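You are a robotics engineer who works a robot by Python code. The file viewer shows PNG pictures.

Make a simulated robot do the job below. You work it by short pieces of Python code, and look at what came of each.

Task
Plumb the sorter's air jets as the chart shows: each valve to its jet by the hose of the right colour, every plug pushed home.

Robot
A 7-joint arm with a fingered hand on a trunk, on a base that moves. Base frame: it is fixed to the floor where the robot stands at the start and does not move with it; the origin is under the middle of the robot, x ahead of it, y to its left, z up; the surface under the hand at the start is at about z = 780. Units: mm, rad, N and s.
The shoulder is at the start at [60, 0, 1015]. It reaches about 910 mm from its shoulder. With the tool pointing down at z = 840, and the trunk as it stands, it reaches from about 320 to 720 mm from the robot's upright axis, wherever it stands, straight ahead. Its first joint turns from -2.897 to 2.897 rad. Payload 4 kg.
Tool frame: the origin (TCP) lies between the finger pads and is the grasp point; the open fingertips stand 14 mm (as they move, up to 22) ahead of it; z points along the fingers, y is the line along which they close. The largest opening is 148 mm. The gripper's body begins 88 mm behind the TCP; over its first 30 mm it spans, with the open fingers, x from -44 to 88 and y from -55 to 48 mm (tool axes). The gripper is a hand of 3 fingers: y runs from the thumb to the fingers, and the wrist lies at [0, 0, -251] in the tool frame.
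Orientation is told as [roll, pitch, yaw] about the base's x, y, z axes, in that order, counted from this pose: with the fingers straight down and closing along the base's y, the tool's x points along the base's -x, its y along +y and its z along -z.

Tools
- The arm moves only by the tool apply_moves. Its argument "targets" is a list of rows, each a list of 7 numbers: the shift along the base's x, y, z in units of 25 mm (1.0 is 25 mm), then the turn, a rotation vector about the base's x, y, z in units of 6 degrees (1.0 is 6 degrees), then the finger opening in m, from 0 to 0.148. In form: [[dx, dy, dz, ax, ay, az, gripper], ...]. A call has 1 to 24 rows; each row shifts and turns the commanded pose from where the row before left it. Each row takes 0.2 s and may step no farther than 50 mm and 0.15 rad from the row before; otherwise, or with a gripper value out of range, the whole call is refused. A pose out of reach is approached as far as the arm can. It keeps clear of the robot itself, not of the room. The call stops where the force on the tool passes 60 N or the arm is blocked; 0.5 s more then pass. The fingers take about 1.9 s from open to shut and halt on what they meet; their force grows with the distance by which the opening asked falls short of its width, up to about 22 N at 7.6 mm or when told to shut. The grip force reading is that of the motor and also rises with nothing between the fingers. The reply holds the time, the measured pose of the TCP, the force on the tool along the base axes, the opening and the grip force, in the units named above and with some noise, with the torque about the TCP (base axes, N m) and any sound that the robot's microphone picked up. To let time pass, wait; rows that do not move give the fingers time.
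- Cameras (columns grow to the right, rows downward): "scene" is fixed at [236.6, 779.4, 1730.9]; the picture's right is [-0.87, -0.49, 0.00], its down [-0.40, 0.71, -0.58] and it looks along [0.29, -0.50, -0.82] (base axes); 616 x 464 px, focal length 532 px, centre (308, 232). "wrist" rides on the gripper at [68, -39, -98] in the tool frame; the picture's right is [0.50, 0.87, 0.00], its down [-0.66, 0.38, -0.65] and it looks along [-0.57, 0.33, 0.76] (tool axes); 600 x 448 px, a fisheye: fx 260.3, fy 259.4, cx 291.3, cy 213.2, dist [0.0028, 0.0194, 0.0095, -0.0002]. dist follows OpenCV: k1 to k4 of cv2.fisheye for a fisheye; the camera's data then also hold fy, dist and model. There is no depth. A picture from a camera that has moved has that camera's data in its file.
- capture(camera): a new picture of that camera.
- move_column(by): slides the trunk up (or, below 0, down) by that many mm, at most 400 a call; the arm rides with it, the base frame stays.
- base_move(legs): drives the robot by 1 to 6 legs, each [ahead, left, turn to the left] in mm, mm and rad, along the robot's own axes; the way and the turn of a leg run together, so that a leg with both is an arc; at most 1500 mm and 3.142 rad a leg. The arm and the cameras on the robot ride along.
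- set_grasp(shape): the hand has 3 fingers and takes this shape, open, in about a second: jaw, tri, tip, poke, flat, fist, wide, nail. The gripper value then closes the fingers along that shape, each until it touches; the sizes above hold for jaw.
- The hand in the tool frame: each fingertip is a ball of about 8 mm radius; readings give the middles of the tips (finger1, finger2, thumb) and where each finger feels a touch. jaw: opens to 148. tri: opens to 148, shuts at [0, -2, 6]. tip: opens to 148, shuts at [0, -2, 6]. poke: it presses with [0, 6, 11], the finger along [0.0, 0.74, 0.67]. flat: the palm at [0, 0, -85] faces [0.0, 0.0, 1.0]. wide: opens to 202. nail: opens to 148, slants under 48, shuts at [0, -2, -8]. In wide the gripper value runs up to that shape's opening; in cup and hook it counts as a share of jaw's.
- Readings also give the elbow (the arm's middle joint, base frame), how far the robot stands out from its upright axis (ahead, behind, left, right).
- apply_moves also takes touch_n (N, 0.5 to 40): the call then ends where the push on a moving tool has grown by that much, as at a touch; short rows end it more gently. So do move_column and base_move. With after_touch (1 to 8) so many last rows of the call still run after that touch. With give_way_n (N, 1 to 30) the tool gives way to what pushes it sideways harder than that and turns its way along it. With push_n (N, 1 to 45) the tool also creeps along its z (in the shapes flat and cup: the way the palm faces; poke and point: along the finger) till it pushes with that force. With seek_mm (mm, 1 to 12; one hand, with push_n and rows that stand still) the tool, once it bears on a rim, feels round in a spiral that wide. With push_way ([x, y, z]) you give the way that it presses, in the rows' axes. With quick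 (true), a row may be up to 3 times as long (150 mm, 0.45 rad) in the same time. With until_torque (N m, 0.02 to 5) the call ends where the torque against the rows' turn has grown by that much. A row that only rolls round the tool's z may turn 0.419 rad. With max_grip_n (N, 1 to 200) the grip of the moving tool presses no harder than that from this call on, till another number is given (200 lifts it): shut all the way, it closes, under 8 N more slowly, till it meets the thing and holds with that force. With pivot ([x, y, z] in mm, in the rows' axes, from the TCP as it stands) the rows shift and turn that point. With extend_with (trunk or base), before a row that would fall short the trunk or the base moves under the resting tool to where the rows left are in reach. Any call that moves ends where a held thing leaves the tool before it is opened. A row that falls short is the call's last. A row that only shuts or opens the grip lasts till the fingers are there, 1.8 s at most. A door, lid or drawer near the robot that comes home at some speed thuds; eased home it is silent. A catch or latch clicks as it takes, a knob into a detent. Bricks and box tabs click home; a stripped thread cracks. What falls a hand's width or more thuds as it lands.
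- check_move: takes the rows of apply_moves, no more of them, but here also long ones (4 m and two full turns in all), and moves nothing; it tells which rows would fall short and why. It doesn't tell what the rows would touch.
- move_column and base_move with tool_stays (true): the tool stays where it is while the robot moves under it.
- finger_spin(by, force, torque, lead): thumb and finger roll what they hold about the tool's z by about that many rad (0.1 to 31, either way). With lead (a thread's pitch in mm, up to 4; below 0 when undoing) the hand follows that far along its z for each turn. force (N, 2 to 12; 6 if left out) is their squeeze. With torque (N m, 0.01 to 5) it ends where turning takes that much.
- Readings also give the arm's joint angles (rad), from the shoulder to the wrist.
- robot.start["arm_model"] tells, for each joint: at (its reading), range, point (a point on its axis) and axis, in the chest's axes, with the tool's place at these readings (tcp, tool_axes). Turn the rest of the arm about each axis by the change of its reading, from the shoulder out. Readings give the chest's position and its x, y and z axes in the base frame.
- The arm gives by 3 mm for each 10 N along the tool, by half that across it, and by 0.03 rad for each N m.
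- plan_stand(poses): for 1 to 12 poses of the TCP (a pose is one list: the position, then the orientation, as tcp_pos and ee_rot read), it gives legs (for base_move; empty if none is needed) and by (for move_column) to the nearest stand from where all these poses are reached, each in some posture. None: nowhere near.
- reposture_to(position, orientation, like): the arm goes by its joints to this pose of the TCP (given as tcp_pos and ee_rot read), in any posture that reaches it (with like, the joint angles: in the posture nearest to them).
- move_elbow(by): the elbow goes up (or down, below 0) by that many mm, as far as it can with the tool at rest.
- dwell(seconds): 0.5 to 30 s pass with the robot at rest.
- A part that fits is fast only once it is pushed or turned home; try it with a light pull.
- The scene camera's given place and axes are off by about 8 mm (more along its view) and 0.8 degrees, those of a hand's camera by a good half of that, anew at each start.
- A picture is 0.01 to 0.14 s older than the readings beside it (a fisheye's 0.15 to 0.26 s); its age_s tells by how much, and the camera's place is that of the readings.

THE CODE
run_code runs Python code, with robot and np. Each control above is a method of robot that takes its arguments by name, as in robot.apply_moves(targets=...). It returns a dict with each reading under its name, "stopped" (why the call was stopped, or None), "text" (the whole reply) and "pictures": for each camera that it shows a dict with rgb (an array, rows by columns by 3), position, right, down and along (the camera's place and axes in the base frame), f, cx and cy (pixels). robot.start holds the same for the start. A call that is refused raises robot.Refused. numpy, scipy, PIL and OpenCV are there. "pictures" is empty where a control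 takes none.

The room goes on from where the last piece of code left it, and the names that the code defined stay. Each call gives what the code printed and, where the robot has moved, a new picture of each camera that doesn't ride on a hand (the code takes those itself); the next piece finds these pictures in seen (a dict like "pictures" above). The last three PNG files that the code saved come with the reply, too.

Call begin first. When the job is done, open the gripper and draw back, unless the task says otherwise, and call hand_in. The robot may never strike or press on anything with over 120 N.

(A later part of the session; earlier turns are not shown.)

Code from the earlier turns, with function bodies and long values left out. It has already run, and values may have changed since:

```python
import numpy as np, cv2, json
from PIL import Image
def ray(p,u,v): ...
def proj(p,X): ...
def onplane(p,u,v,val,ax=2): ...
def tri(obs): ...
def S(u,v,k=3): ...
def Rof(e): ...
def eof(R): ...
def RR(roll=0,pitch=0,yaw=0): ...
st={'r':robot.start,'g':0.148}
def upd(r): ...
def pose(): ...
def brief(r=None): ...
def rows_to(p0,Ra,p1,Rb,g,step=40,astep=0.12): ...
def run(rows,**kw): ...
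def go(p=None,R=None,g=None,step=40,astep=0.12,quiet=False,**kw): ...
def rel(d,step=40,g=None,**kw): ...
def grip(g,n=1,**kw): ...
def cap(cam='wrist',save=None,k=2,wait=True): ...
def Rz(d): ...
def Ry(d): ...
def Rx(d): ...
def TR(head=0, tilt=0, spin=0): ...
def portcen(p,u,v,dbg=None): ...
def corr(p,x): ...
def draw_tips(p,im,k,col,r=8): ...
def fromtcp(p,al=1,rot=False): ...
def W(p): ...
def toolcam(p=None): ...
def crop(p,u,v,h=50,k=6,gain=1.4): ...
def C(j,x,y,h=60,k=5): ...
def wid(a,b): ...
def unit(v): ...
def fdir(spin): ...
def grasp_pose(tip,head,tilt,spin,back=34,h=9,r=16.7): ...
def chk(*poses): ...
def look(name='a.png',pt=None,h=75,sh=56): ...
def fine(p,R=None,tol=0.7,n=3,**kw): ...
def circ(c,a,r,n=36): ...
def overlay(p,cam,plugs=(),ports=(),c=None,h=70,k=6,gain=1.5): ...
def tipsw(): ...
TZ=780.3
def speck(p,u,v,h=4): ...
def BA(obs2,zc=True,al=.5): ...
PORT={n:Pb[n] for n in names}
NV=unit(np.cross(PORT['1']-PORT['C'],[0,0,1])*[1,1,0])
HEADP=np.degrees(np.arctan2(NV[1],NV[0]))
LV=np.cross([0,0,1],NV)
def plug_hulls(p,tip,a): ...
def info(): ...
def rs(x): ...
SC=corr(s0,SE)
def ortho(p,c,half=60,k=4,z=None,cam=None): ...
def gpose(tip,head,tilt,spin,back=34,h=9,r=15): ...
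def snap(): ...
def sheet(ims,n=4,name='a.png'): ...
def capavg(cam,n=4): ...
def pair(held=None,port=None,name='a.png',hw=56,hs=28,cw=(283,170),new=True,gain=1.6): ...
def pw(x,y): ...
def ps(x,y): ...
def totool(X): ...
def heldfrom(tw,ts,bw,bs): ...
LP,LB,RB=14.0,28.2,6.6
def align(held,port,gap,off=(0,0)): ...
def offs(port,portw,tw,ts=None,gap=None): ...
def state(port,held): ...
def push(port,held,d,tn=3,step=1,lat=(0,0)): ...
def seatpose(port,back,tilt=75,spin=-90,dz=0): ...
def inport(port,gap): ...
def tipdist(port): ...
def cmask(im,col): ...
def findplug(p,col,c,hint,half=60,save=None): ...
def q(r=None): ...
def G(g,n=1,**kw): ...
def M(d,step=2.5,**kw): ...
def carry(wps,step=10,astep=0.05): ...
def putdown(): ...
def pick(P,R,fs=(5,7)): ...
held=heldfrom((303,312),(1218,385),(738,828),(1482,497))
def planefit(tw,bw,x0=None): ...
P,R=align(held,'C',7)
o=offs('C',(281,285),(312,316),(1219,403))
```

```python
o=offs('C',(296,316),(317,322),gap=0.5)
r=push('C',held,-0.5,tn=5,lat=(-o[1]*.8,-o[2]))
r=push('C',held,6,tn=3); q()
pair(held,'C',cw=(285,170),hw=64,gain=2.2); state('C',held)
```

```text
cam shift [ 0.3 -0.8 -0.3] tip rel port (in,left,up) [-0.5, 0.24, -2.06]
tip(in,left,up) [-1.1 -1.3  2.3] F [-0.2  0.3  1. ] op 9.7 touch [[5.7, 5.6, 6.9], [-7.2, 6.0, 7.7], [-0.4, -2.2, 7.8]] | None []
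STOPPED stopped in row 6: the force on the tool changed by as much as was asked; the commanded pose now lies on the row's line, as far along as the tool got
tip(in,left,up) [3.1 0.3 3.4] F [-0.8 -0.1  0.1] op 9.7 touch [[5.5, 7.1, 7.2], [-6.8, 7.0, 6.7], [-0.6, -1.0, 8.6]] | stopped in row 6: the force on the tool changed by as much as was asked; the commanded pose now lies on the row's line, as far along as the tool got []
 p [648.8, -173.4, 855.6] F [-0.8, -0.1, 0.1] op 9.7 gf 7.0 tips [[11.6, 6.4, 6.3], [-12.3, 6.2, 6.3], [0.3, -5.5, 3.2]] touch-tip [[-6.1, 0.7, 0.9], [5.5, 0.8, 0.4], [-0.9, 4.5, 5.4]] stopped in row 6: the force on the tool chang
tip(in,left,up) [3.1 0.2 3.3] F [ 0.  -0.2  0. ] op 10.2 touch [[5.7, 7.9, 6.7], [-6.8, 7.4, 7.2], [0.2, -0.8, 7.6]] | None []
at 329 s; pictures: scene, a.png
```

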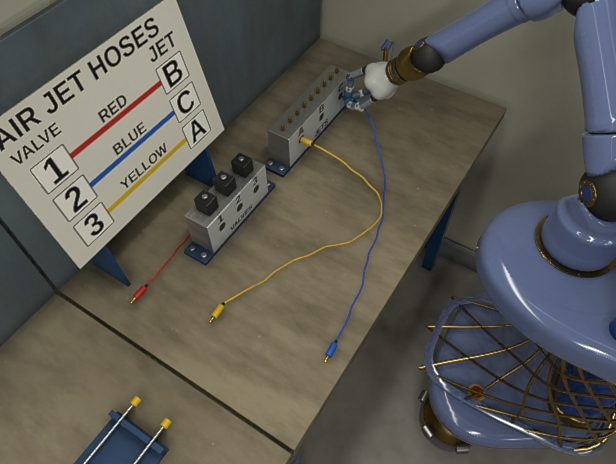

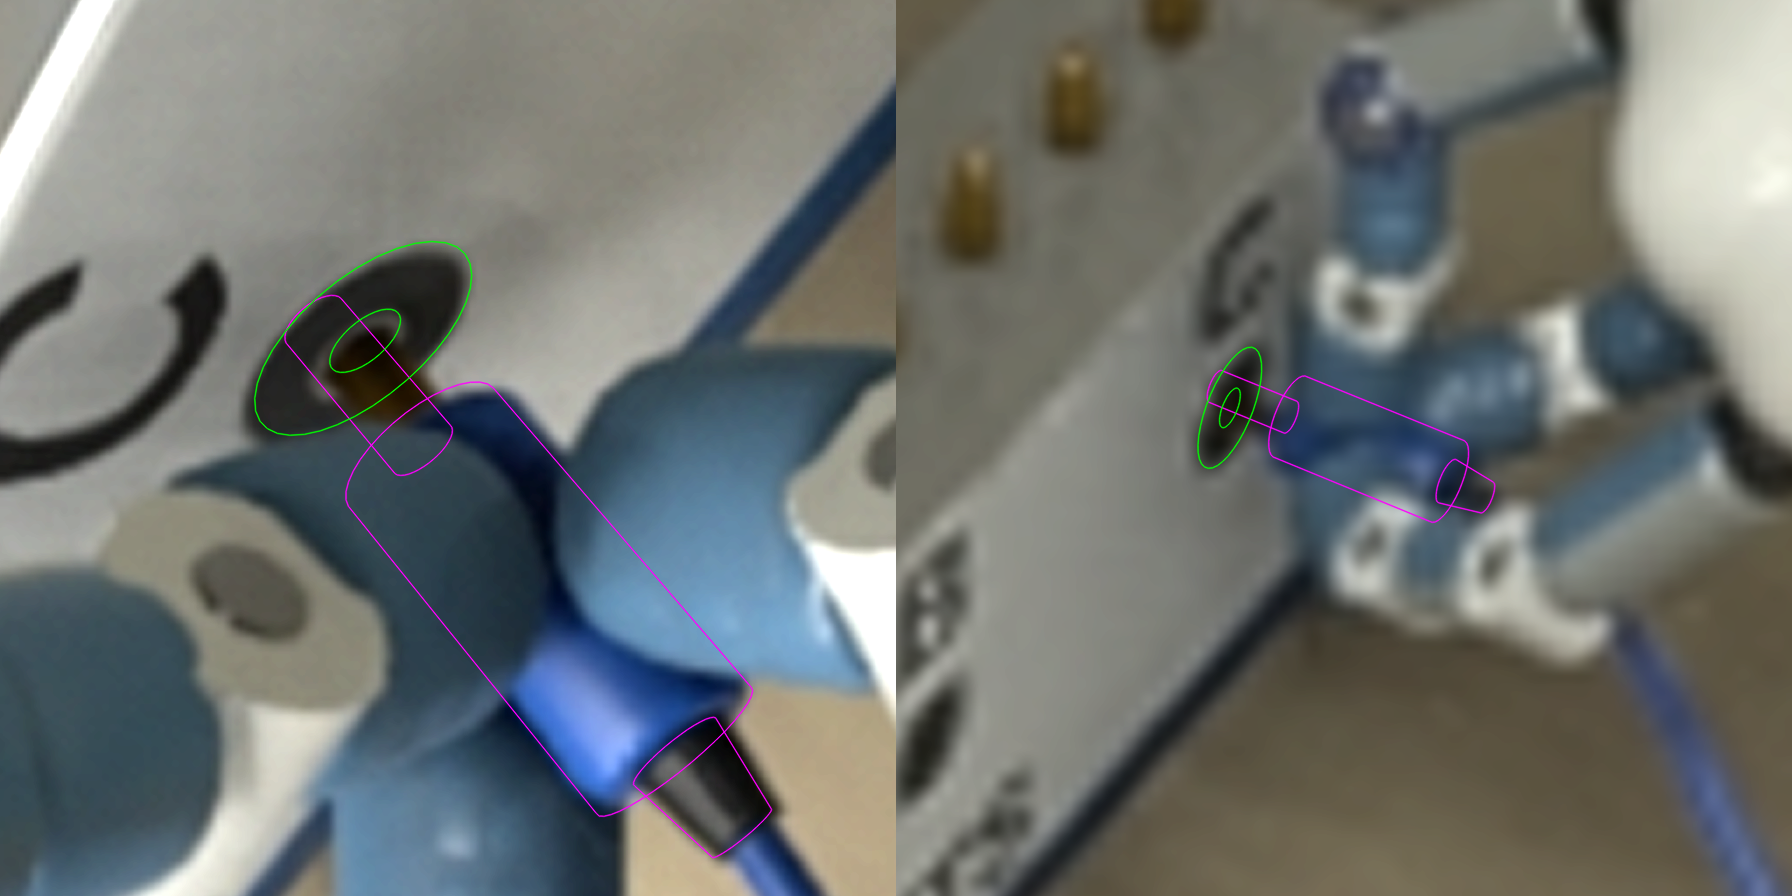

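```python
def depth(port,held): p,R=pose(); return (p+R@held[0]-PORT[port])@NV
def deeper(port,held,lat=(0,0),dmax=9.5,fmax=7):
    for i in range(6):
        r=push(port,held,2,tn=8,lat=lat if i==0 else (0,0))
        if r['stopped'] or np.array(r['wrist_force'])@NV<-fmax or depth(port,held)>dmax: break
G(0.0,n=2,max_grip_n=11)
deeper('C',held,(0,-1.2))
pair(inport('C',5),'C',cw=(285,170),hw=64,gain=2.2); state('C',held); q()
```

```text
p [648.9, -174.8, 854.5] F [-1.8, 1.2, 0.4] op 10.6 gf 11.5 tips [[10.8, 3.2, 4.6], [-11.2, 4.6, 4.9], [0.3, -5.9, 1.9]] touch-tip [[-5.3, 1.5, 2.2], [3.2, 0.5, 1.1], [-0.1, 3.9, 4.4]] None
tip(in,left,up) [ 5.5 -0.6  2.3] F [-4.2 -0.1  0.8] op 10.2 touch [[5.9, 5.7, 6.7], [-6.3, 6.1, 5.3], [0.2, -2.1, 7.6]] | None []
tip(in,left,up) [ 6.3 -0.7  2. ] F [-3.9  0.2  0.6] op 10.1 touch [[5.7, 5.6, 7.4], [-7.6, 5.8, 6.1], [-0.5, -1.0, 6.4]] | None []
tip(in,left,up) [ 8.7 -0.3  2. ] F [-6.2  0.   0.6] op 10.1 touch [[6.2, 6.5, 7.7], [-6.9, 6.1, 5.9], [0.0, -1.2, 7.3]] | None []
tip(in,left,up) [10.2 -1.2  2. ] F [-7.9  0.9  1.6] op 10.5 touch [[6.1, 7.1, 6.3], [-7.0, 7.4, 5.9], [0.2, 0.0, 6.3]] | None []
tip(in,left,up) [10.2 -1.1  2.1] F [-7.8  1.   1. ] op 9.7 touch [[7.0, 7.2, 7.3], [-7.5, 6.8, 6.7], [0.0, -0.4, 5.4]] | None []
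 p [655.8, -175.2, 854.4] F [-7.7, 1.4, 1.0] op 9.7 gf 11.4 tips [[11.9, 6.4, 6.7], [-11.5, 5.5, 4.7], [-0.4, -4.5, 2.7]] touch-tip [[-4.9, 0.8, 0.6], [4.0, 1.3, 2.0], [0.4, 4.1, 2.7]] None
at 333 s; pictures: scene, a.png
```

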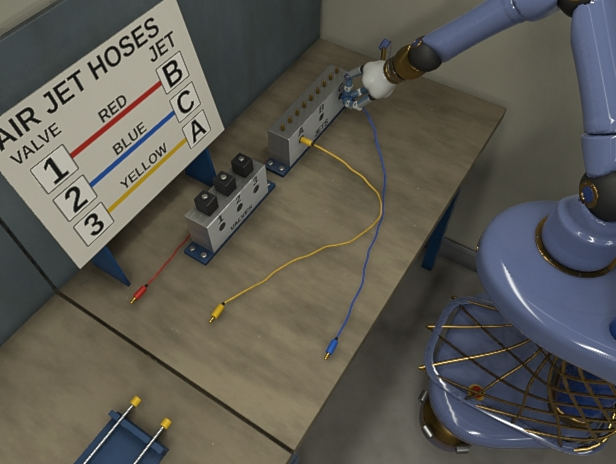

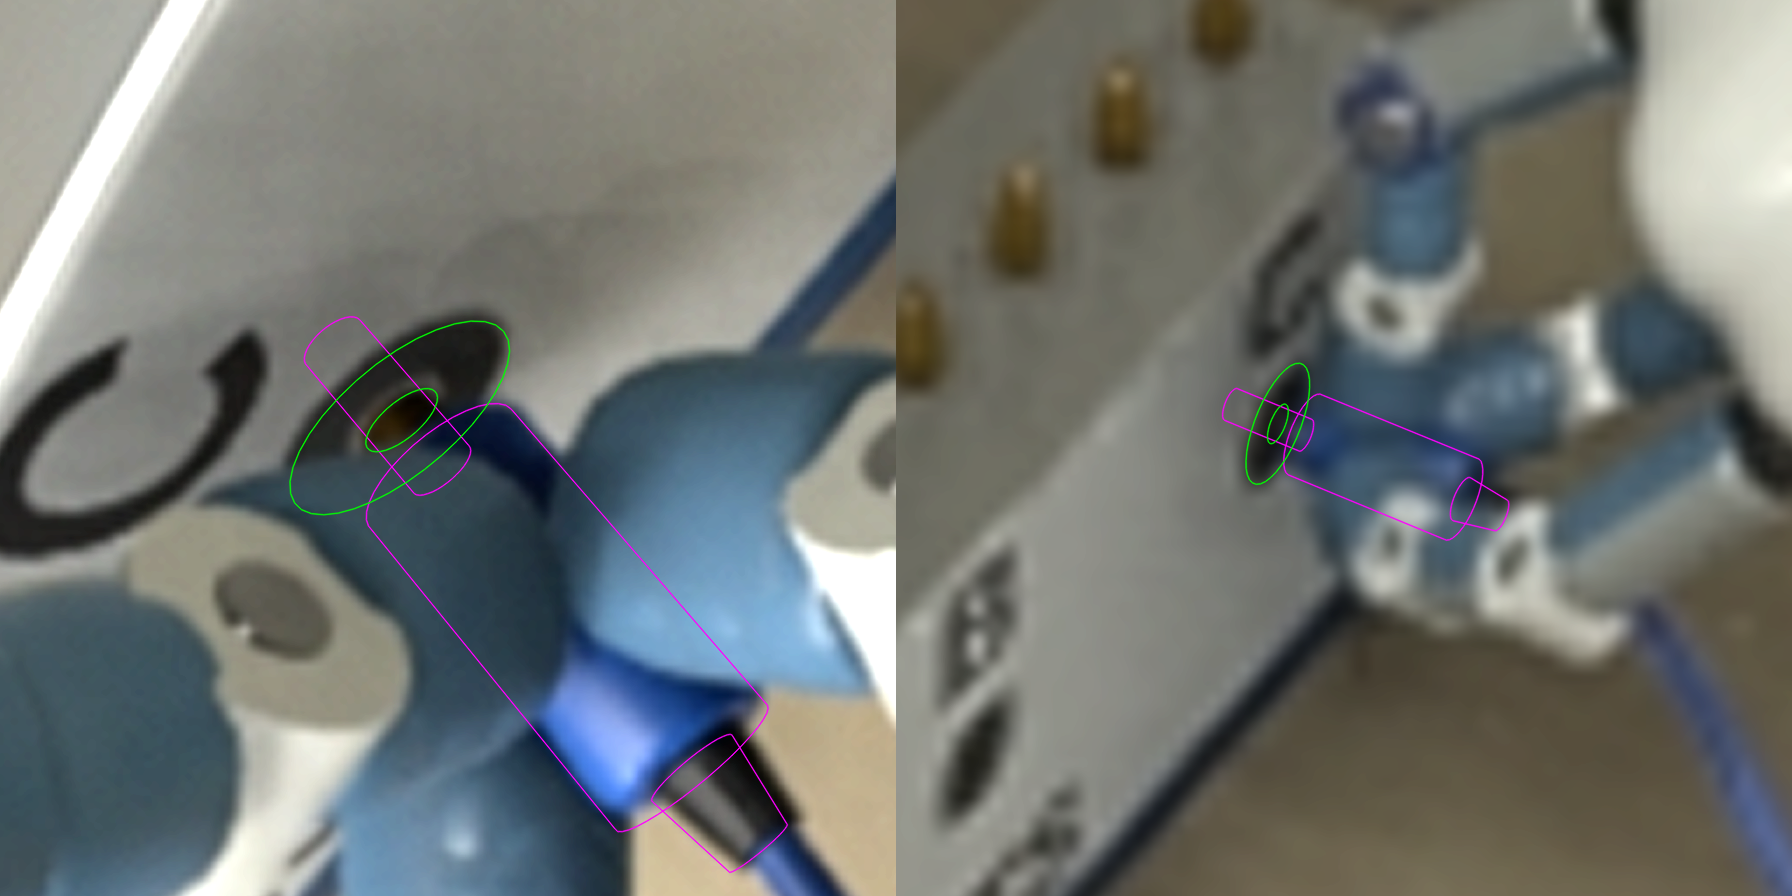

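```python
def release(port):
    M(-NV*3.5,step=2); G(0.021,n=2); M(-NV*10,step=3); G(0.028); M(-NV*6,step=3)
release('C')
P,R=seatpose('C',48,65,dz=0); chk((P,R))
go(P,R,step=4,astep=0.04); print(P,st['r']['joint angles'])
pair(inport('C',5),'C',cw=(285,175),hw=74,gain=1.8,hs=37)
```

```text
p [653.4, -175.3, 853.7] F [-0.3, -0.5, -0.2] op 11.0 gf 11.5 tips [[11.0, 5.2, 4.9], [-12.2, 4.3, 4.3], [-0.5, -6.3, 2.1]] touch-tip [[-4.4, 0.8, 1.4], [5.1, 1.5, 1.6], [0.2, 5.4, 5.1]] None
 p [653.0, -175.0, 853.7] F [-0.4, -0.2, -0.8] op 20.7 gf 0.0 tips [[15.9, 8.6, 4.9], [-15.9, 8.8, 5.7], [0.0, -16.6, 4.6]] touch-tip None None
 p [644.3, -173.4, 853.6] F [-0.9, 0.4, 0.4] op 21.3 gf 0.1 tips [[15.9, 8.6, 4.9], [-15.9, 8.8, 5.7], [-0.2, -17.2, 6.2]] touch-tip None None
 p [644.4, -173.3, 853.3] F [0.4, -0.3, 0.6] op 27.0 gf 0.0 tips [[19.5, 10.7, 6.0], [-19.2, 11.1, 5.9], [0.4, -22.0, 5.5]] touch-tip None None
 p [638.8, -173.5, 853.1] F [0.0, 0.3, -0.2] op 27.0 gf 0.0 tips [[19.5, 10.7, 6.0], [-19.2, 11.1, 5.9], [0.4, -22.0, 5.5]] touch-tip None None
1 rows: every row is in reach
fingertips at the last pose, as now bent (base frame): [[626.0, -192.0, 833.0], [628.0, -154.0, 833.0], [641.0, -173.0, 863.0]]
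t 340.8 p [626.4, -173.3, 844.7] e [-64.9   0.1  87. ] F [-0.5, 1.3, -0.4] T [-0.01, -0.01, -0.02] op 27.3 gf 0.1 stop None
[ 626.4 -172.4  844.6] [1.44, 1.456, 1.279, 2.135, -2.876, 0.696, -1.614]
at 341 s; pictures: scene, a.png
```

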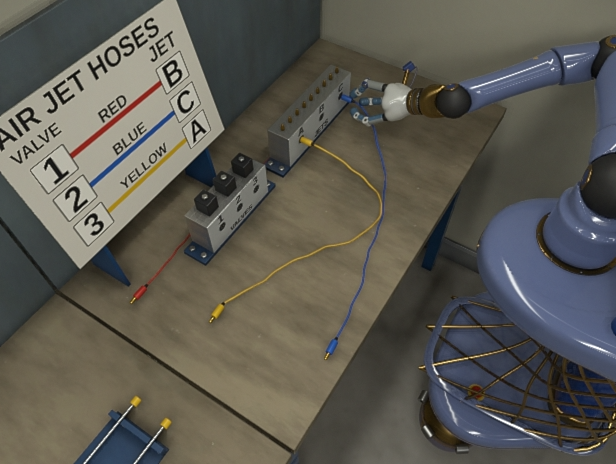

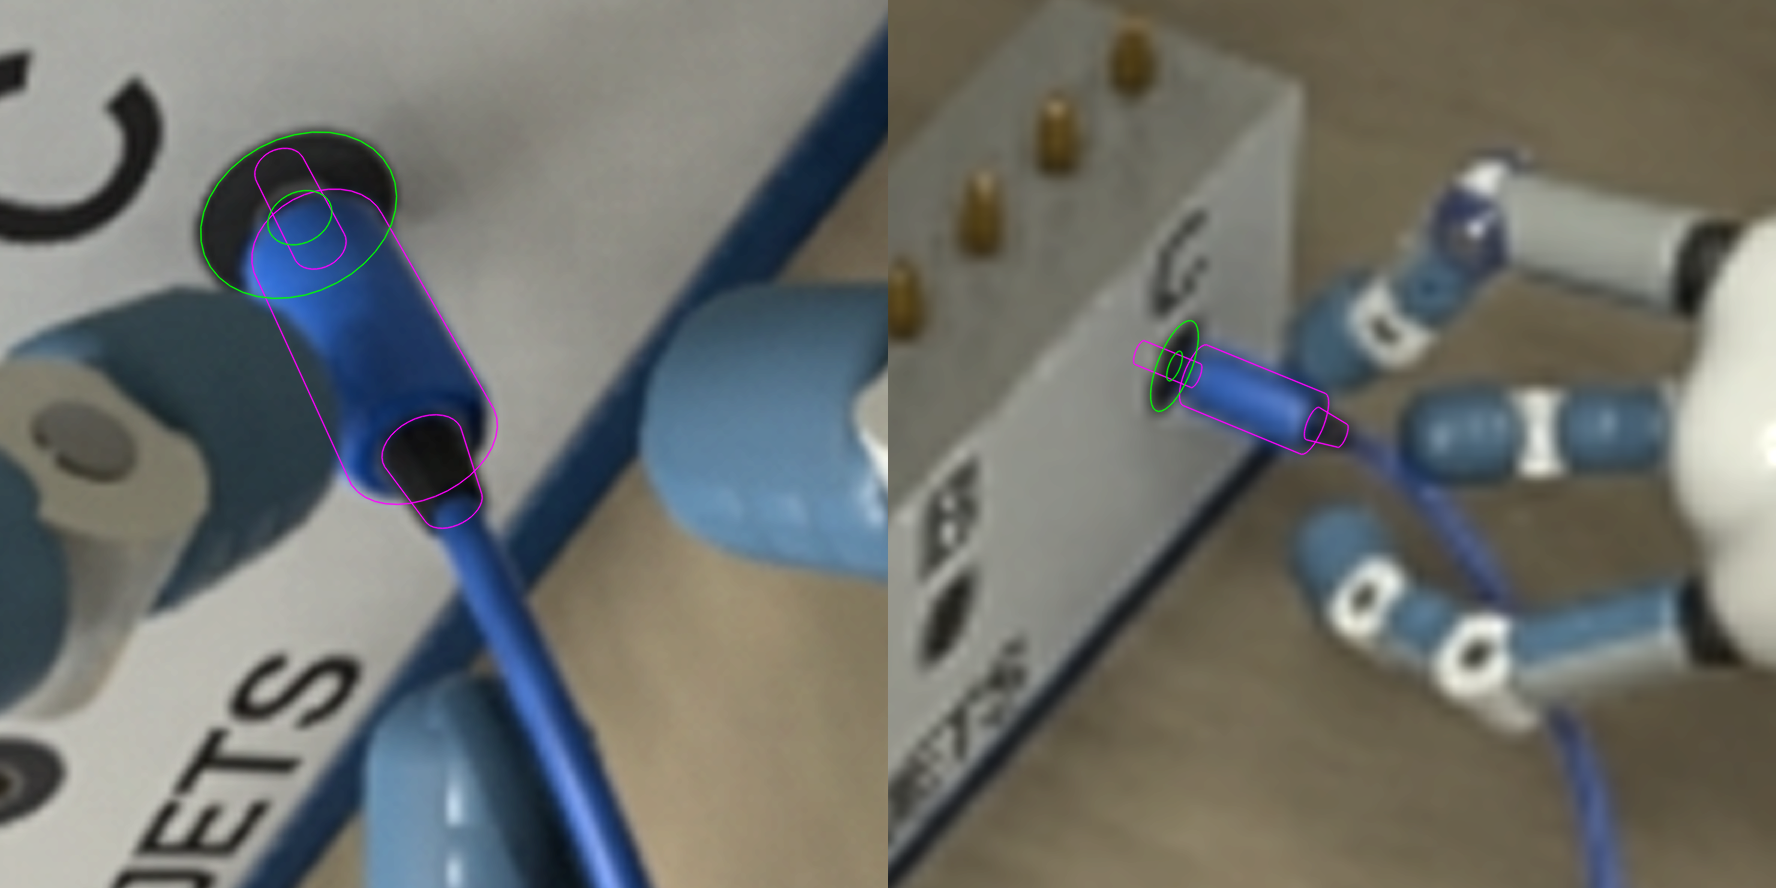

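```python
print(st['r']['elbow'],st['r']['stands out'])
for k,a_ in dict(c1=(1518,325),c2=(962,118),c3=(878,1355)).items(): print(k,onplane(SC,*S(*a_),780))
print('wall foot',onplane(SC,*S(1400,795),0),onplane(SC,*S(1400,745),80))
print(robot.plan_stand(poses=[list(P)+list(eof(R))])['text'])
```

```text
[133.0, -327.6, 1043.5] [652.0, 285.0, 329.0, 402.0]
c1 [ 306.7 -408.6  780. ]
c2 [ 876.3 -438.3  780. ]
c3 [365.2 603.4 780. ]
wall foot [ 236.8 -450.4    0. ] [ 261.1 -463.4   80. ]
legs: []
by: 0.0
at 341 s; pictures: scene
```

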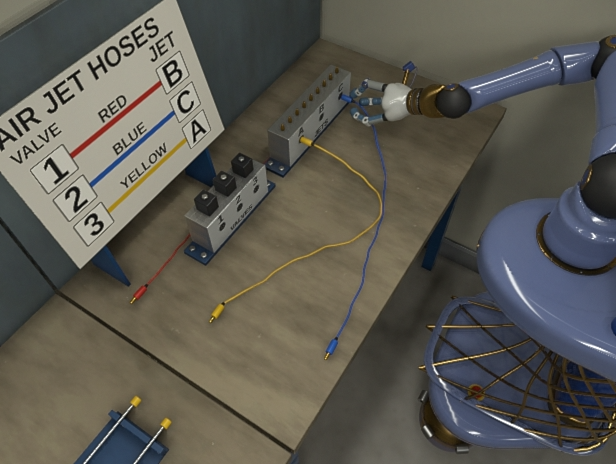

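```python
P,R=seatpose('C',48,60,dz=0.5); go(P,R,step=3,astep=0.03); print(st['r']['joint angles'],st['r']['stands out']); tipdist('C')
def seat(port):
    G(0.0,max_grip_n=4); G(0.0,n=2); tipdist(port); snapped=False
    for i in range(14):
        r=run(rows_to(np.zeros(3),np.eye(3),NV*2,np.eye(3),st['g'],1)); f=tipdist(port)
        snapped|='snap' in r['text']
        if f<-27 or r['stopped']: break
        p,R=pose()
        if (p+R@[0,0,5]-PORT[port])@NV>-33: print('too deep'); break
    print('snapped',snapped); return snapped
seat('C')
pair(inport('C',0),'C',cw=(285,175),hw=74,gain=1.8,hs=37)
```

```text
t 342.4 p [626.4, -171.2, 846.7] e [-60.    0.   86.7] F [0.3, -0.2, 0.3] T [0.02, 0.01, 0.01] op 27.3 gf 0.1 stop None
[1.405, 1.379, 1.285, 2.115, -2.707, 0.688, -1.663] [654.0, 285.0, 329.0, 399.0]
tips(in,left,up) [-48.3   1.2   1.8] F [ 0.3 -0.2  0.3] op 27.3 touch [] | None []
 p [625.3, -171.4, 846.5] F [-5.2, -0.3, 0.7] op 0.0 gf 4.2 tips [[7.3, 3.7, 8.5], [-9.0, 3.8, 7.1], [-0.1, -7.2, 6.4]] touch-tip [None, None, [-0.3, 3.2, 5.8]] None
 p [625.6, -171.5, 846.8] F [-2.7, 0.9, 0.4] op 0.0 gf 3.9 tips [[6.7, 4.8, 6.6], [-7.5, 4.7, 7.2], [-0.1, -7.2, 6.4]] touch-tip [None, None, [1.0, 4.4, 4.4]] None
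tips(in,left,up) [-49.1   0.9   1.8] F [-2.7  0.7  0.4] op 0.0 touch [None, None, [-42.7, -0.0, 1.4]] | None []
tips(in,left,up) [-47.   -0.5   0.6] F [-6.6 -0.7  0.4] op 0.0 touch [None, None, [-40.2, 0.0, -0.6]] | None []
tips(in,left,up) [-47.2   1.2   1.2] F [-10.   -0.3   1.8] op 0.0 touch [None, None, [-41.0, 1.0, -0.7]] | None []
tips(in,left,up) [-46.9   0.9   1.6] F [-11.   -0.5  -0.5] op 0.0 touch [[-42.8, -0.2, -2.3], None, [-40.8, 0.5, -0.6]] | None []
tips(in,left,up) [-46.2   0.8   0.3] F [-15.2  -0.6   1.7] op 0.0 touch [[-41.7, -1.1, -4.7], None, [-40.8, 1.1, -2.0]] | None []
tips(in,left,up) [-44.9   0.1   1. ] F [-17.2  -0.4   1.7] op 0.0 touch [[-40.9, -2.2, -3.6], None, [-40.4, -0.3, -1.4]] | None []
tips(in,left,up) [-43.2   1.1   2.7] F [-20.   -0.4   2.3] op 0.0 touch [[-40.0, -1.6, -2.7], [-40.1, 4.1, -3.3], [-39.9, 1.2, 0.8]] | None []
tips(in,left,up) [-42.1  -0.5   3.5] F [-23.6  -0.1   1.6] op 0.0 touch [[-40.3, -2.1, -2.1], [-40.1, 4.1, -2.6], [-39.3, -0.9, 0.5]] | None []
tips(in,left,up) [-40.3   0.8   2.5] F [-21.2   0.5   2. ] op 0.0 touch [[-36.8, -1.2, -3.9], [-37.5, 3.4, -4.3], [-36.9, 1.0, -0.8]] | None ['heard: snap']
tips(in,left,up) [-39.9   0.9   2.2] F [-23.2   0.8   3.2] op 0.0 touch [[-38.2, -1.7, -3.2], [-38.0, 5.6, -4.0], [-36.7, 0.5, -0.1]] | None []
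tips(in,left,up) [-38.5  -0.3   2.8] F [-27.3  -0.2   3.3] op 0.0 touch [[-36.7, -2.6, -3.6], [-36.3, 3.6, -4.4], [-31.9, -0.3, 1.3]] | None []
snapped True
at 352 s; pictures: scene, a.png
```

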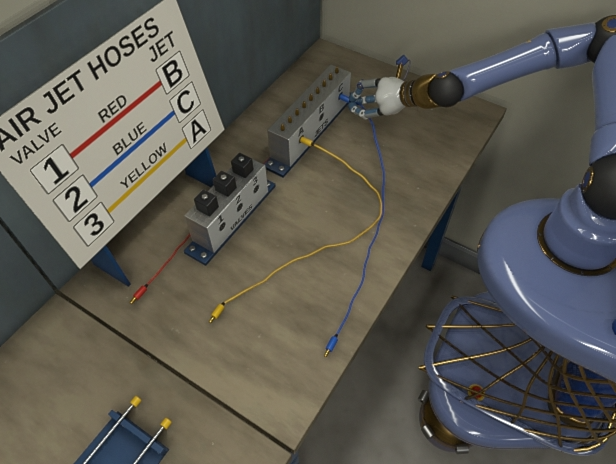

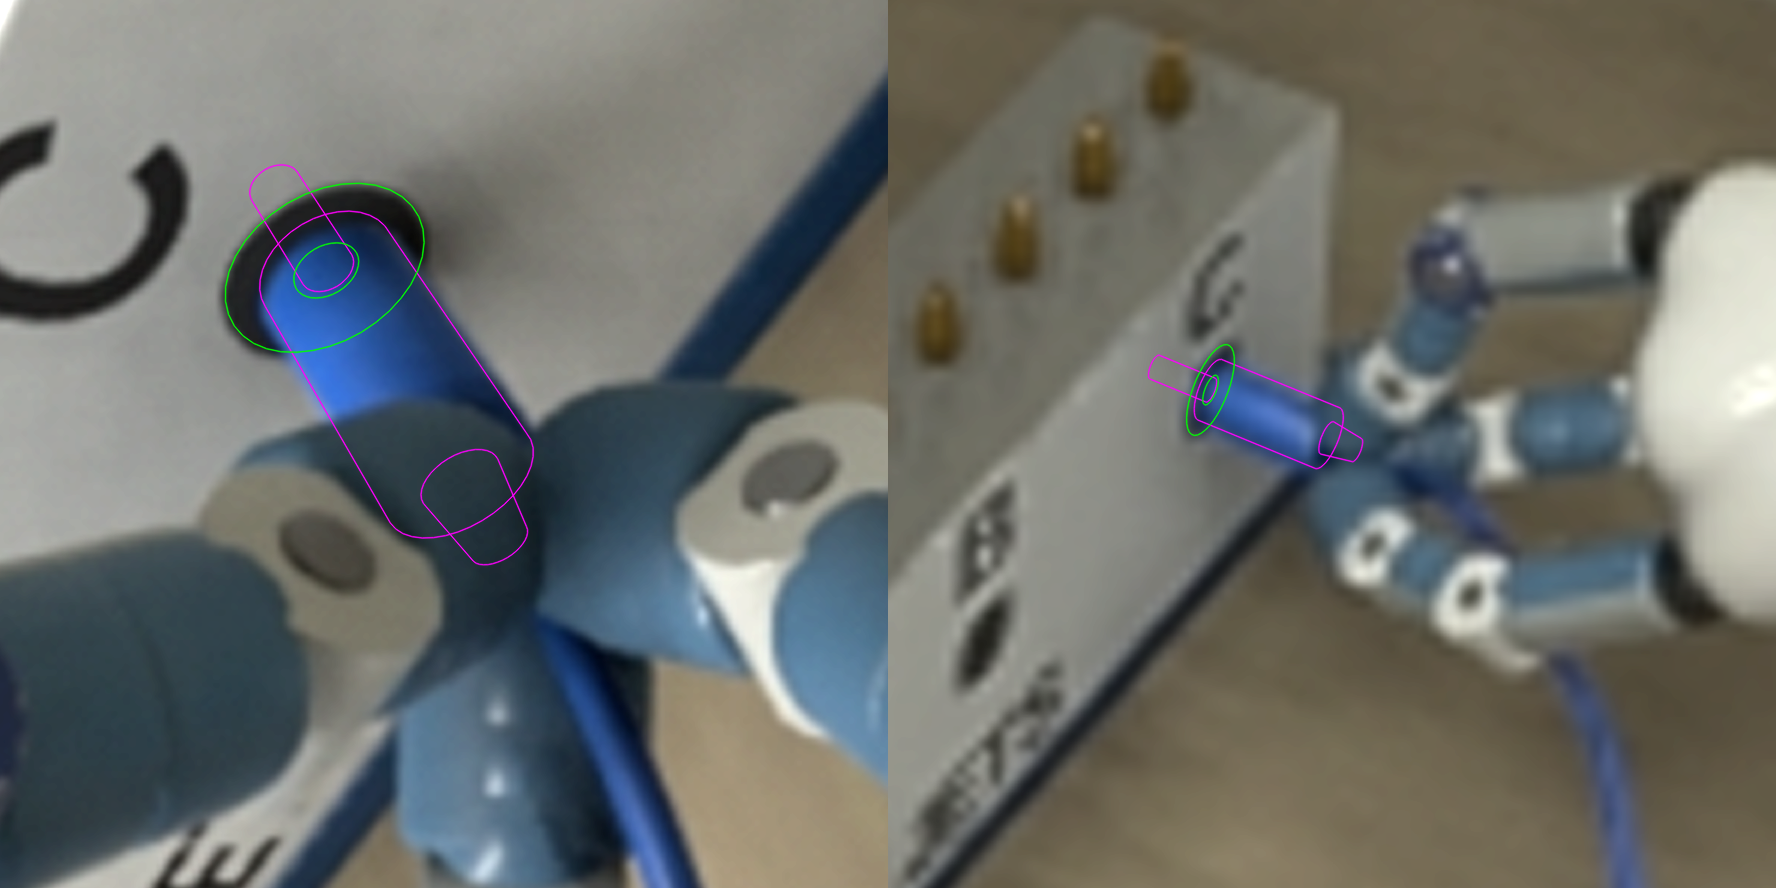

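```python
r=run(rows_to(np.zeros(3),np.eye(3),NV*2,np.eye(3),st['g'],1)); tipdist('C')
def unseat(port):
    r=run(rows_to(np.zeros(3),np.eye(3),-NV*13,np.eye(3),st['g'],3)); tipdist(port)
    G(0.034,n=2)
    go(pose()[0]-NV*6+[0,0,25],TR(HEADP,42,-90),step=6,astep=0.06)
    pair(inport(port,0),port,cw=(285,150),hw=74,gain=1.8,hs=37)
unseat('C')
```

```text
tips(in,left,up) [-38.2  -0.4   2.9] F [-29.1  -1.1   3.1] op 0.0 touch [[-35.9, -2.5, -4.1], [-36.6, 3.5, -4.0], [-32.5, -0.2, 1.9]] | None []
tips(in,left,up) [-40.2  -0.    1.8] F [-7.9 -1.3  1.4] op 0.0 touch [[-35.6, -1.0, -3.4], None, [-35.5, -0.1, 0.2]] | None []
 p [631.9, -173.1, 846.4] F [-0.4, -0.2, 0.4] op 34.6 gf 0.1 tips [[22.3, 12.9, 6.4], [-22.2, 13.1, 6.3], [0.3, -25.2, 6.2]] touch-tip None None
t 357.9 p [629.4, -171.8, 871.0] e [-42.2  -0.2  86.7] F [-0.1, -0.1, 0.6] T [-0.02, 0.02, 0.02] op 34.6 gf 0.0 stop None
at 358 s; pictures: scene, a.png
```

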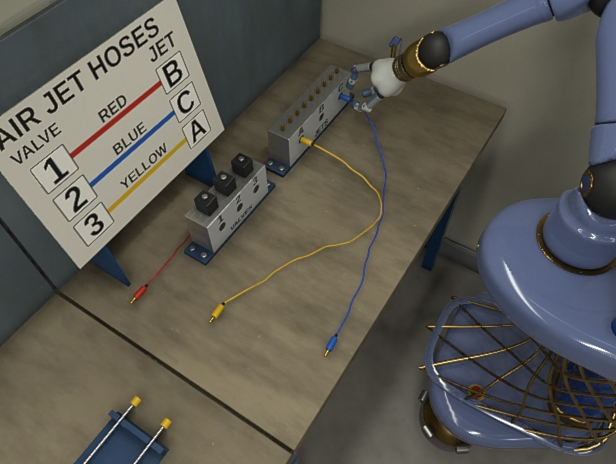

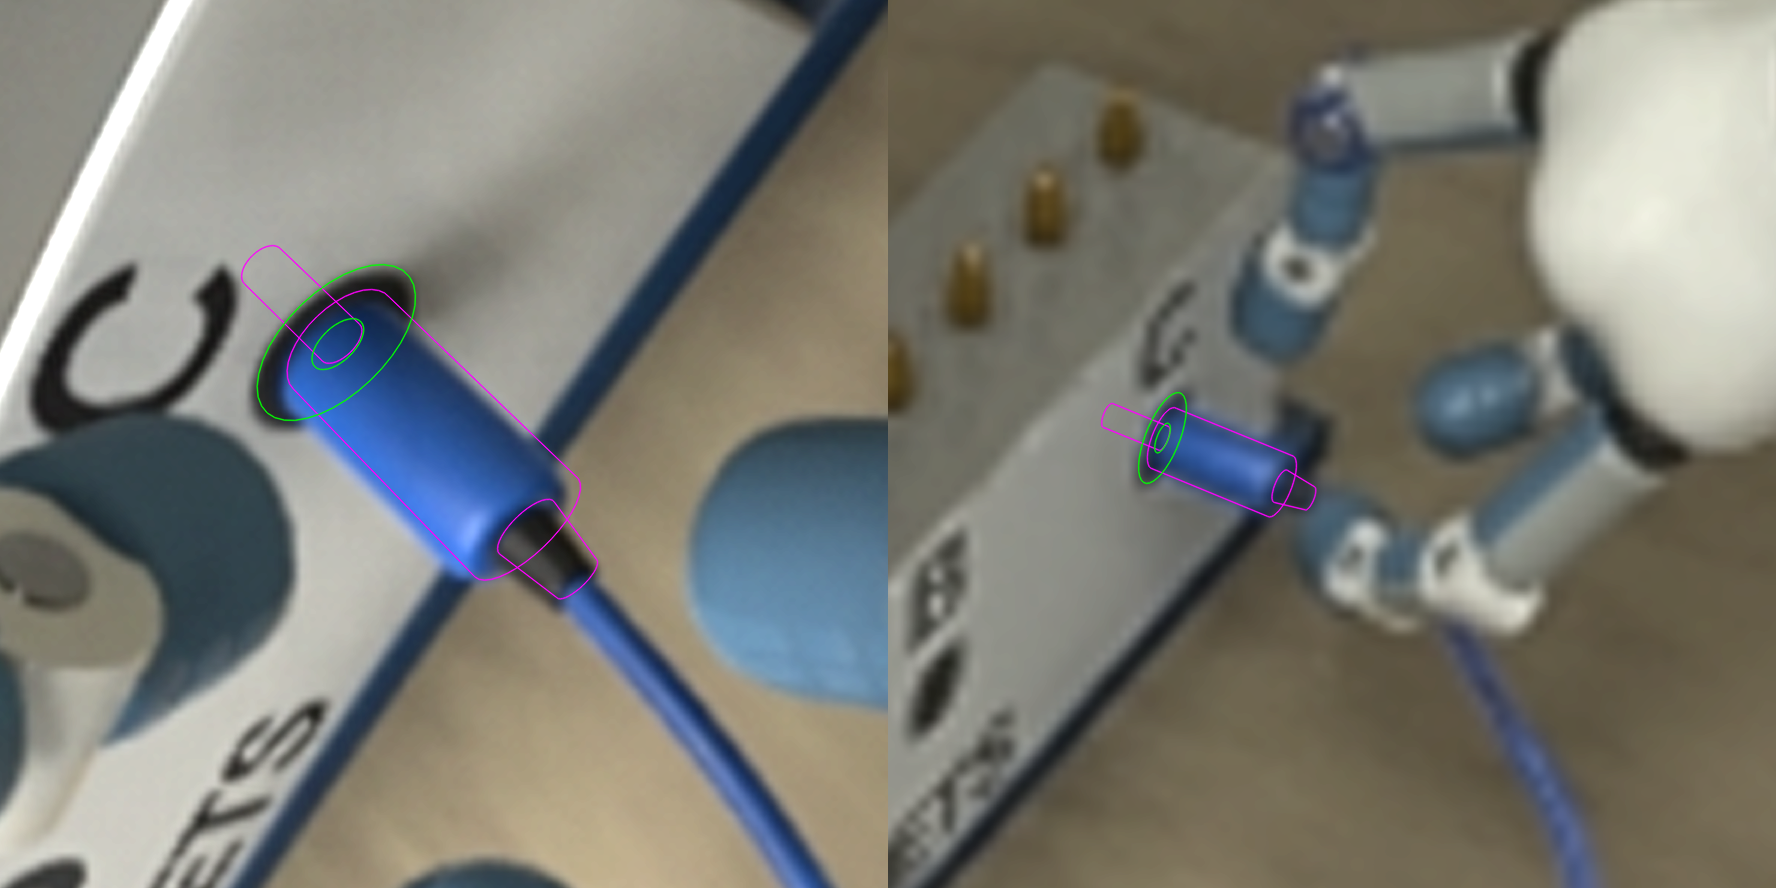

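```python
go(pose()[0]+[-10,0,90],quiet=True)
chk(([790,-130,985],TR(0,38,-90)))
go([790,-130,985],TR(0,38,-90),g=0.1,step=25); print(st['r']['joint angles'],st['r']['elbow'])
a=cap(save='a.png')
im,X=ortho(a,[800,-100],250,2); Image.fromarray(cv2.convertScaleAbs(im,alpha=1.6)).save('b.png')
```

```text
2 rows: every row is in reach
fingertips at the last pose, as now bent (base frame): [[783.0, -151.0, 973.0], [783.0, -107.0, 973.0], [813.0, -130.0, 996.0]]
t 361.5 p [789.6, -128.4, 984.5] e [-37.9   0.   89.9] F [0.0, -1.1, 0.0] T [0.02, 0.01, 0.03] op 97.8 gf 0.1 stop None
[0.707, 1.084, 1.232, 1.019, -1.162, 0.923, -2.852] [312.4, -171.9, 1165.3]
at 362 s; pictures: scene, a.png, b.png
```

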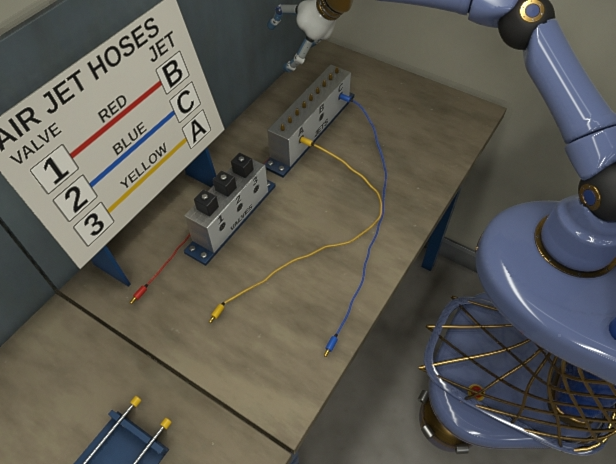

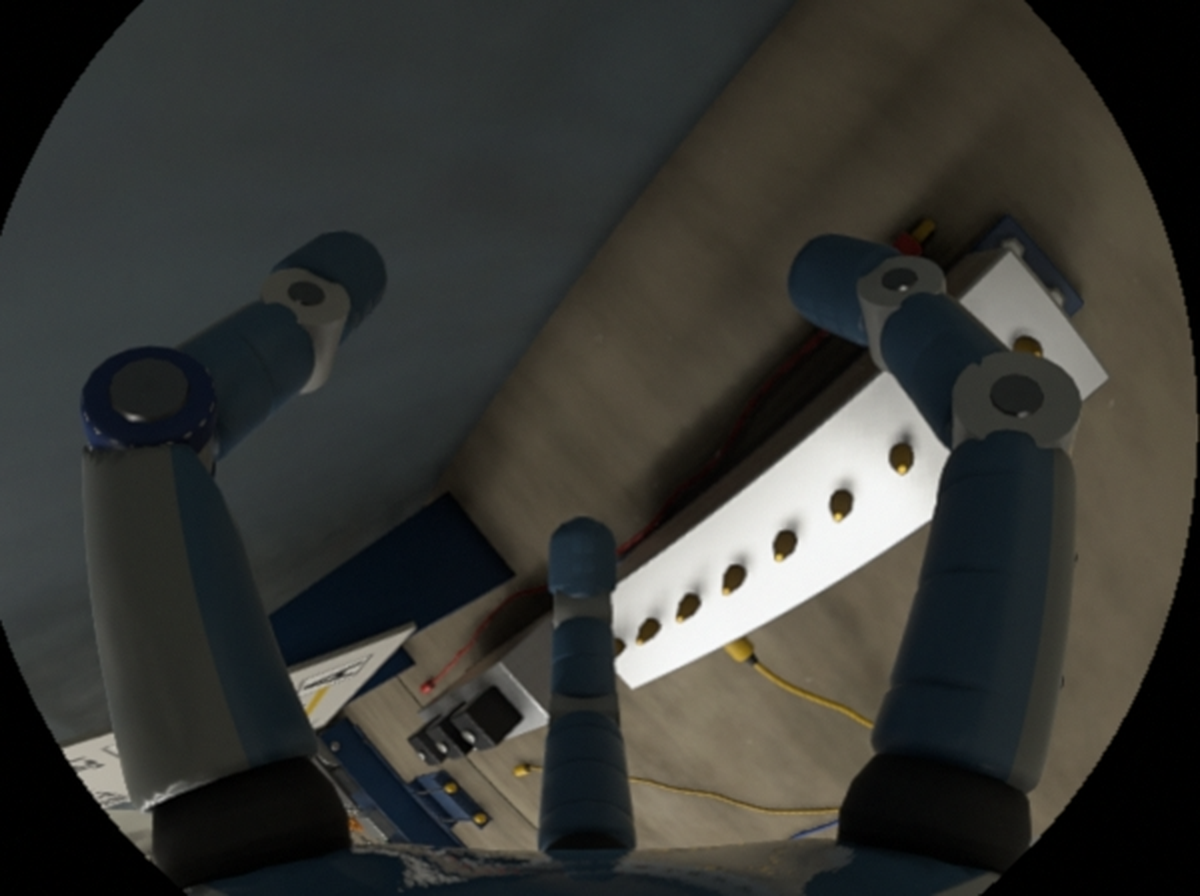

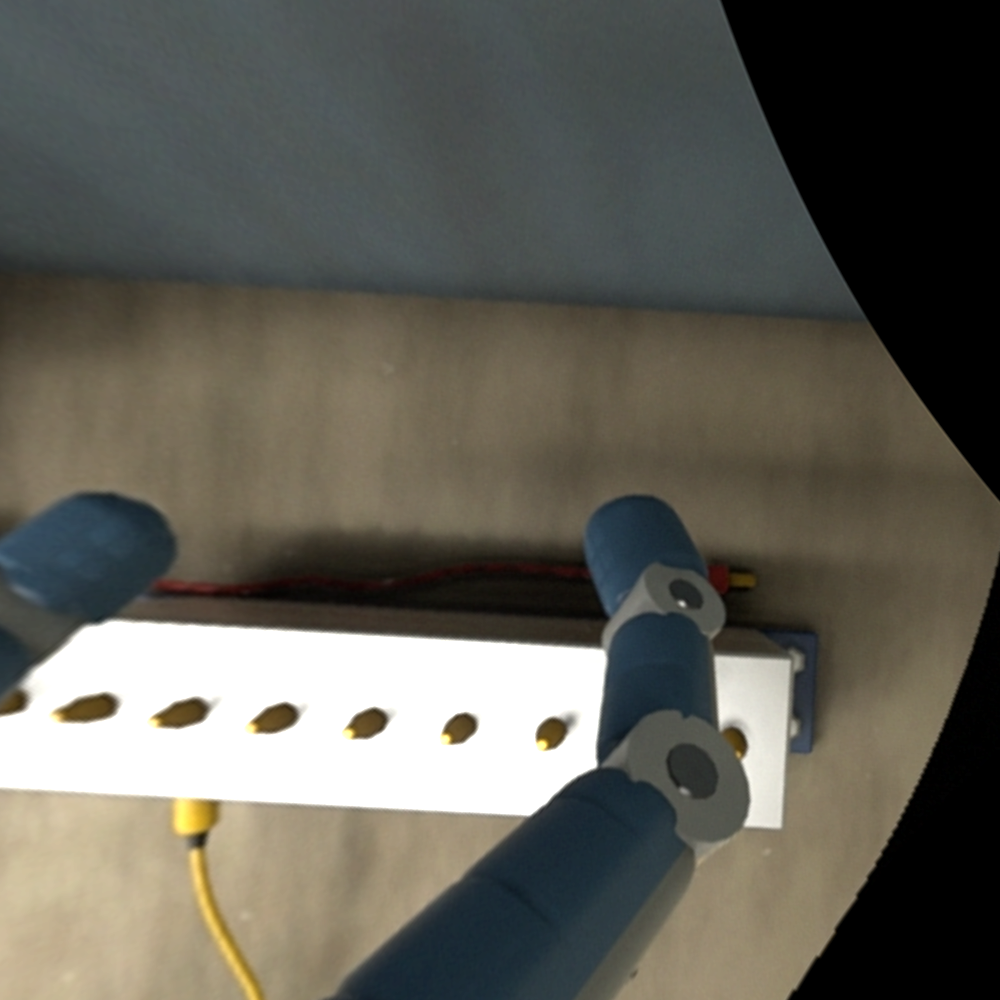

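```python
go([560,-40,1020],TR(0,10,-60),g=0.06,quiet=True); print(st['r']['joint angles'])
for sp in [0,60,120,180]:
    go([500,0,1000],TR(0,0,sp),quiet=True); print(sp,st['r']['joint angles'],st['r']['stopped'])
r=upd(robot.base_move(legs=[[0,260,0]])); print(r['text'])
```

```text
[0.963, 0.674, 1.37, 1.552, -0.745, 1.304, -2.168]
0 [0.873, 0.487, 1.169, 1.684, -0.463, 1.281, -1.176] None
60 [0.714, 0.393, 0.925, 1.667, -0.33, 1.244, -0.243] None
120 [0.585, 0.339, 0.733, 1.658, -0.234, 1.236, 0.719] None
180 [0.422, 0.298, 0.517, 1.672, -0.15, 1.211, 1.703] None
clock: 375.3
tcp_pos: [499.2, 260.7, 1000.2]
ee_rot: [-0.004, 0.0, 3.142]
wrist_force: [0.9, 0.2, -1.7]
wrist_torque: [-0.02, 0.0, 0.02]
opening: 59.6
grasp_force: 0.0
shape: tip
fingertips: [[33.4, 19.3, 6.3], [-32.5, 20.0, 6.7], [0.9, -38.4, 6.5]]
joint angles: [0.422, 0.298, 0.517, 1.672, -0.15, 1.211, 1.7]
elbow: [187.0, 224.5, 1330.2]
trunk travel left (down, up): [-453.0, 137.0]
robot x, y, heading: [3.4, 261.1, 0.002]
stands out: [593.0, 285.0, 329.0, 288.0]
chest position: [0.5, 261.0, 1016.8]
chest axes: [[1.0, 0.0, -0.0001], [0.0, 1.0, -0.0002], [0.0001, 0.0002, 1.0]]
at 375 s; pictures: scene
```

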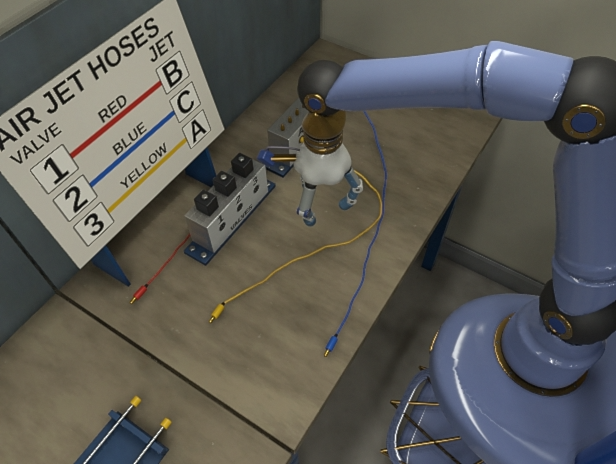

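```python
def scpos(u,v): return onplane(SC,u,v,TZ+RB)
for n,(t_,b_) in dict(y=((210,323),(224,303)),b=((326,357),(335,335)),r=((131,303),(147,285))).items():
    T=scpos(*t_);B=scpos(*b_); print(n,T,B,np.degrees(np.arctan2(*(T-B)[1::-1])))
go([608,440,840],TR(75,30,-90),g=0.07); print(st['r']['joint angles'],st['r']['elbow'])
a=cap(save='b.png',k=1); tip,ax,head=findplug(a,'y',[608,445],80,save='a.png')
```

```text
y [623.4 478.1 786.9] [624.4 428.7 786.9] 91.13682598549575
b [393.5 429.7 786.9] [399.3 382.2 786.9] 97.00424733284477
r [786.8 518.9 786.9] [785.3 471.  786.9] 88.19058633938795
t 377.4 p [606.3, 438.7, 839.9] e [-29.9  -0.1 164.8] F [-0.6, 0.2, -0.2] T [0.0, 0.0, 0.03] op 69.3 gf 0.1 stop None
[0.288, 0.817, 0.597, 1.569, 0.103, 0.651, 1.866] [321.1, 204.5, 1223.2]
plug tip [625.2 479.1 786.9] head 90.0 edge off 0.08
at 378 s; pictures: scene, b.png, a.png
```

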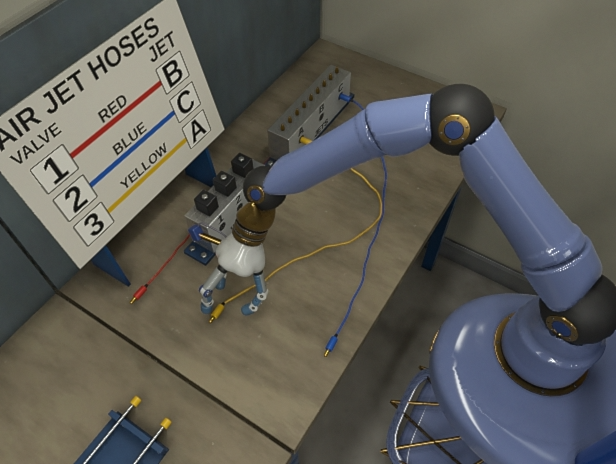

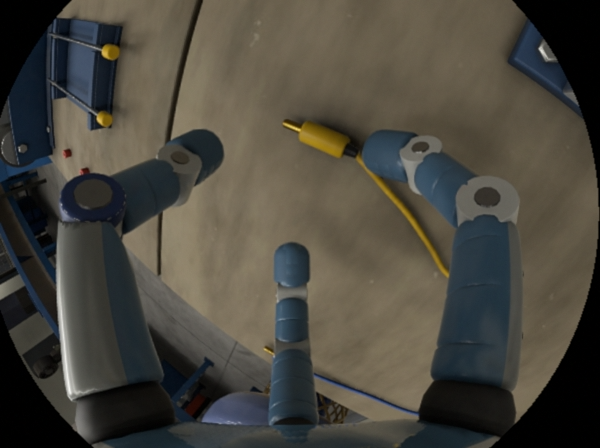

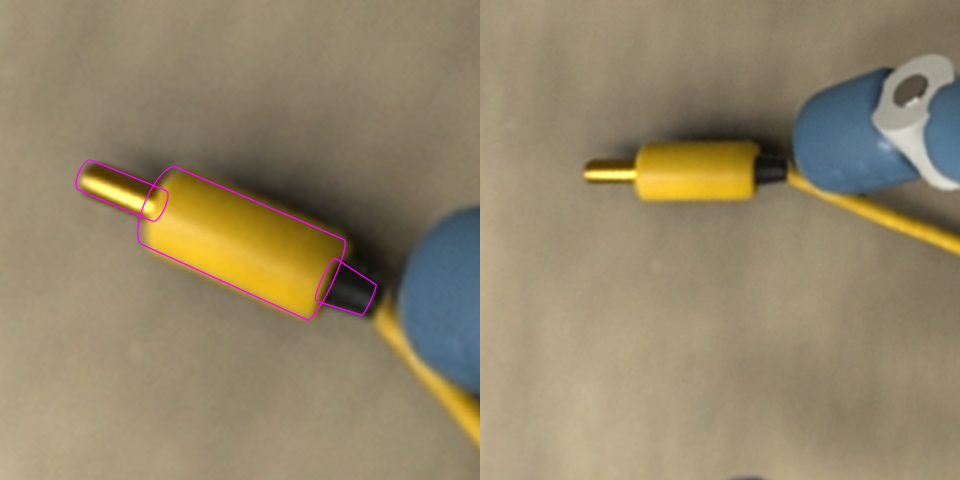

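```python
P,R=gpose(tip,head,40,-90,back=33.5)
wps=[([612,385,822],TR(65,40,-90)),([605,310,826],TR(38,41,-90)),([615,235,835],TR(12,42,-90)),(PORT['3']-NV*58+[0,0,10],TR(HEADP,43,-90))]
chk((P,R),*wps,(PORT['3']-NV*20+[0,0,10],TR(HEADP,44,-90)),seatpose('3',48,60),seatpose('3',35,60))
G(0.034); go(P+[0,0,20],R,step=10); print(P)
a=cap(); Image.fromarray(overlay(a,W(a),[(tip,ax)],c=proj(W(a),tip-ax*28),h=70,k=4)).save('b.png')
pick(P,R)
```

```text
8 rows: every row is in reach
fingertips at the last pose, as now bent (base frame): [[654.0, 151.0, 823.0], [658.0, 225.0, 823.0], [688.0, 187.0, 879.0]]
 p [606.2, 438.6, 840.1] F [0.4, -1.2, -0.2] op 33.2 gf 0.1 tips [[20.5, 11.0, 4.6], [-20.1, 12.4, 5.6], [0.0, -24.7, 6.1]] touch-tip None None
t 380.7 p [626.5, 448.6, 818.7] e [ -39.9   -0.1 -179.7] F [1.3, -0.6, 0.1] T [0.01, -0.02, -0.02] op 32.7 gf 0.0 stop None
[625.2 447.5 798.7]
 p [626.7, 448.5, 818.8] F [-0.4, -0.1, -0.2] op 26.1 gf 0.0 tips [[14.8, 9.2, 3.3], [-14.6, 9.3, 5.4], [-0.1, -19.1, 5.2]] touch-tip None None
STOPPED stopped in row 6: the force on the tool changed by as much as was asked; the commanded pose now lies on the row's line, as far along as the tool got
 p [625.9, 447.3, 800.0] F [-0.2, -0.9, 1.6] op 26.7 gf 0.0 tips [[18.2, 9.9, 5.7], [-17.6, 9.6, 6.0], [0.3, -20.4, 6.0]] touch-tip [[-3.7, 3.7, 9.2], [2.8, 3.9, 9.1], None] stopped in row 6: the force on the tool chang
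 p [624.3, 447.7, 800.3] F [0.4, 0.3, 0.5] op 19.8 gf 0.0 tips [[15.5, 8.9, 6.2], [-15.5, 8.9, 6.2], [0.1, -18.3, 5.6]] touch-tip None None
 p [623.7, 447.1, 798.1] F [-0.3, -0.2, 8.5] op 20.6 gf 0.0 tips [[14.9, 6.1, 4.7], [-14.6, 6.2, 5.4], [0.1, -18.3, 5.6]] touch-tip [[-5.0, 3.1, 9.2], [3.8, 4.6, 8.6], None] None
 p [624.9, 447.6, 796.8] F [0.5, -0.7, 2.5] op 11.3 gf 3.1 tips [[13.4, 5.8, 6.6], [-11.7, 5.0, 5.8], [0.1, -12.7, 5.0]] touch-tip [[-4.9, 0.8, 1.1], [5.1, 0.4, 2.3], [-0.9, 5.1, 4.9]] None
 p [624.9, 447.5, 796.7] F [0.2, -0.8, 3.5] op 11.5 gf 2.7 tips [[13.4, 5.8, 6.6], [-12.7, 4.1, 5.7], [0.1, -12.7, 5.0]] touch-tip [[-5.7, 0.7, 1.7], [5.9, 0.8, 2.6], [-0.1, 4.6, 4.7]] None
 p [625.5, 448.6, 801.3] F [-0.4, 0.4, -0.5] op 10.0 gf 3.1 tips [[12.9, 5.7, 5.7], [-12.1, 5.0, 6.7], [-0.1, -10.5, 4.7]] touch-tip [[-4.1, 2.3, 1.3], [6.0, 0.7, 0.0], [0.4, 5.0, 5.8]] None
 p [624.0, 449.1, 807.0] F [-0.1, -0.3, -0.2] op 10.4 gf 3.5 tips [[13.1, 5.0, 5.8], [-12.1, 5.0, 6.7], [-0.3, -10.3, 3.7]] touch-tip [[-5.1, 1.6, 0.8], [5.6, -0.5, -0.3], [0.8, 5.6, 6.7]] None
 p [623.9, 448.3, 815.5] F [-0.3, 0.0, -0.3] op 10.4 gf 2.6 tips [[13.1, 5.0, 5.8], [-12.1, 5.0, 6.7], [-0.3, -10.3, 3.7]] touch-tip [[-5.5, 1.8, 1.6], [5.8, 0.5, 0.3], [0.6, 5.8, 6.6]] None
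 p [623.9, 448.3, 815.5] F [0.3, -0.2, 0.4] op 8.7 gf 5.3 tips [[12.4, 5.0, 6.9], [-12.3, 3.9, 5.5], [-0.3, -8.8, 4.2]] touch-tip [[-5.4, 0.6, 0.6], [6.4, 1.5, 2.0], [0.9, 4.4, 3.8]] None
 p [623.9, 448.3, 815.5] F [0.4, -0.1, -0.3] op 8.3 gf 6.3 tips [[13.3, 4.7, 5.3], [-10.5, 4.3, 5.7], [0.0, -7.9, 4.2]] touch-tip [[-4.9, 1.5, 1.7], [4.5, 1.4, 0.7], [0.8, 4.7, 4.8]] None
at 397 s; pictures: scene, b.png, a.png
```

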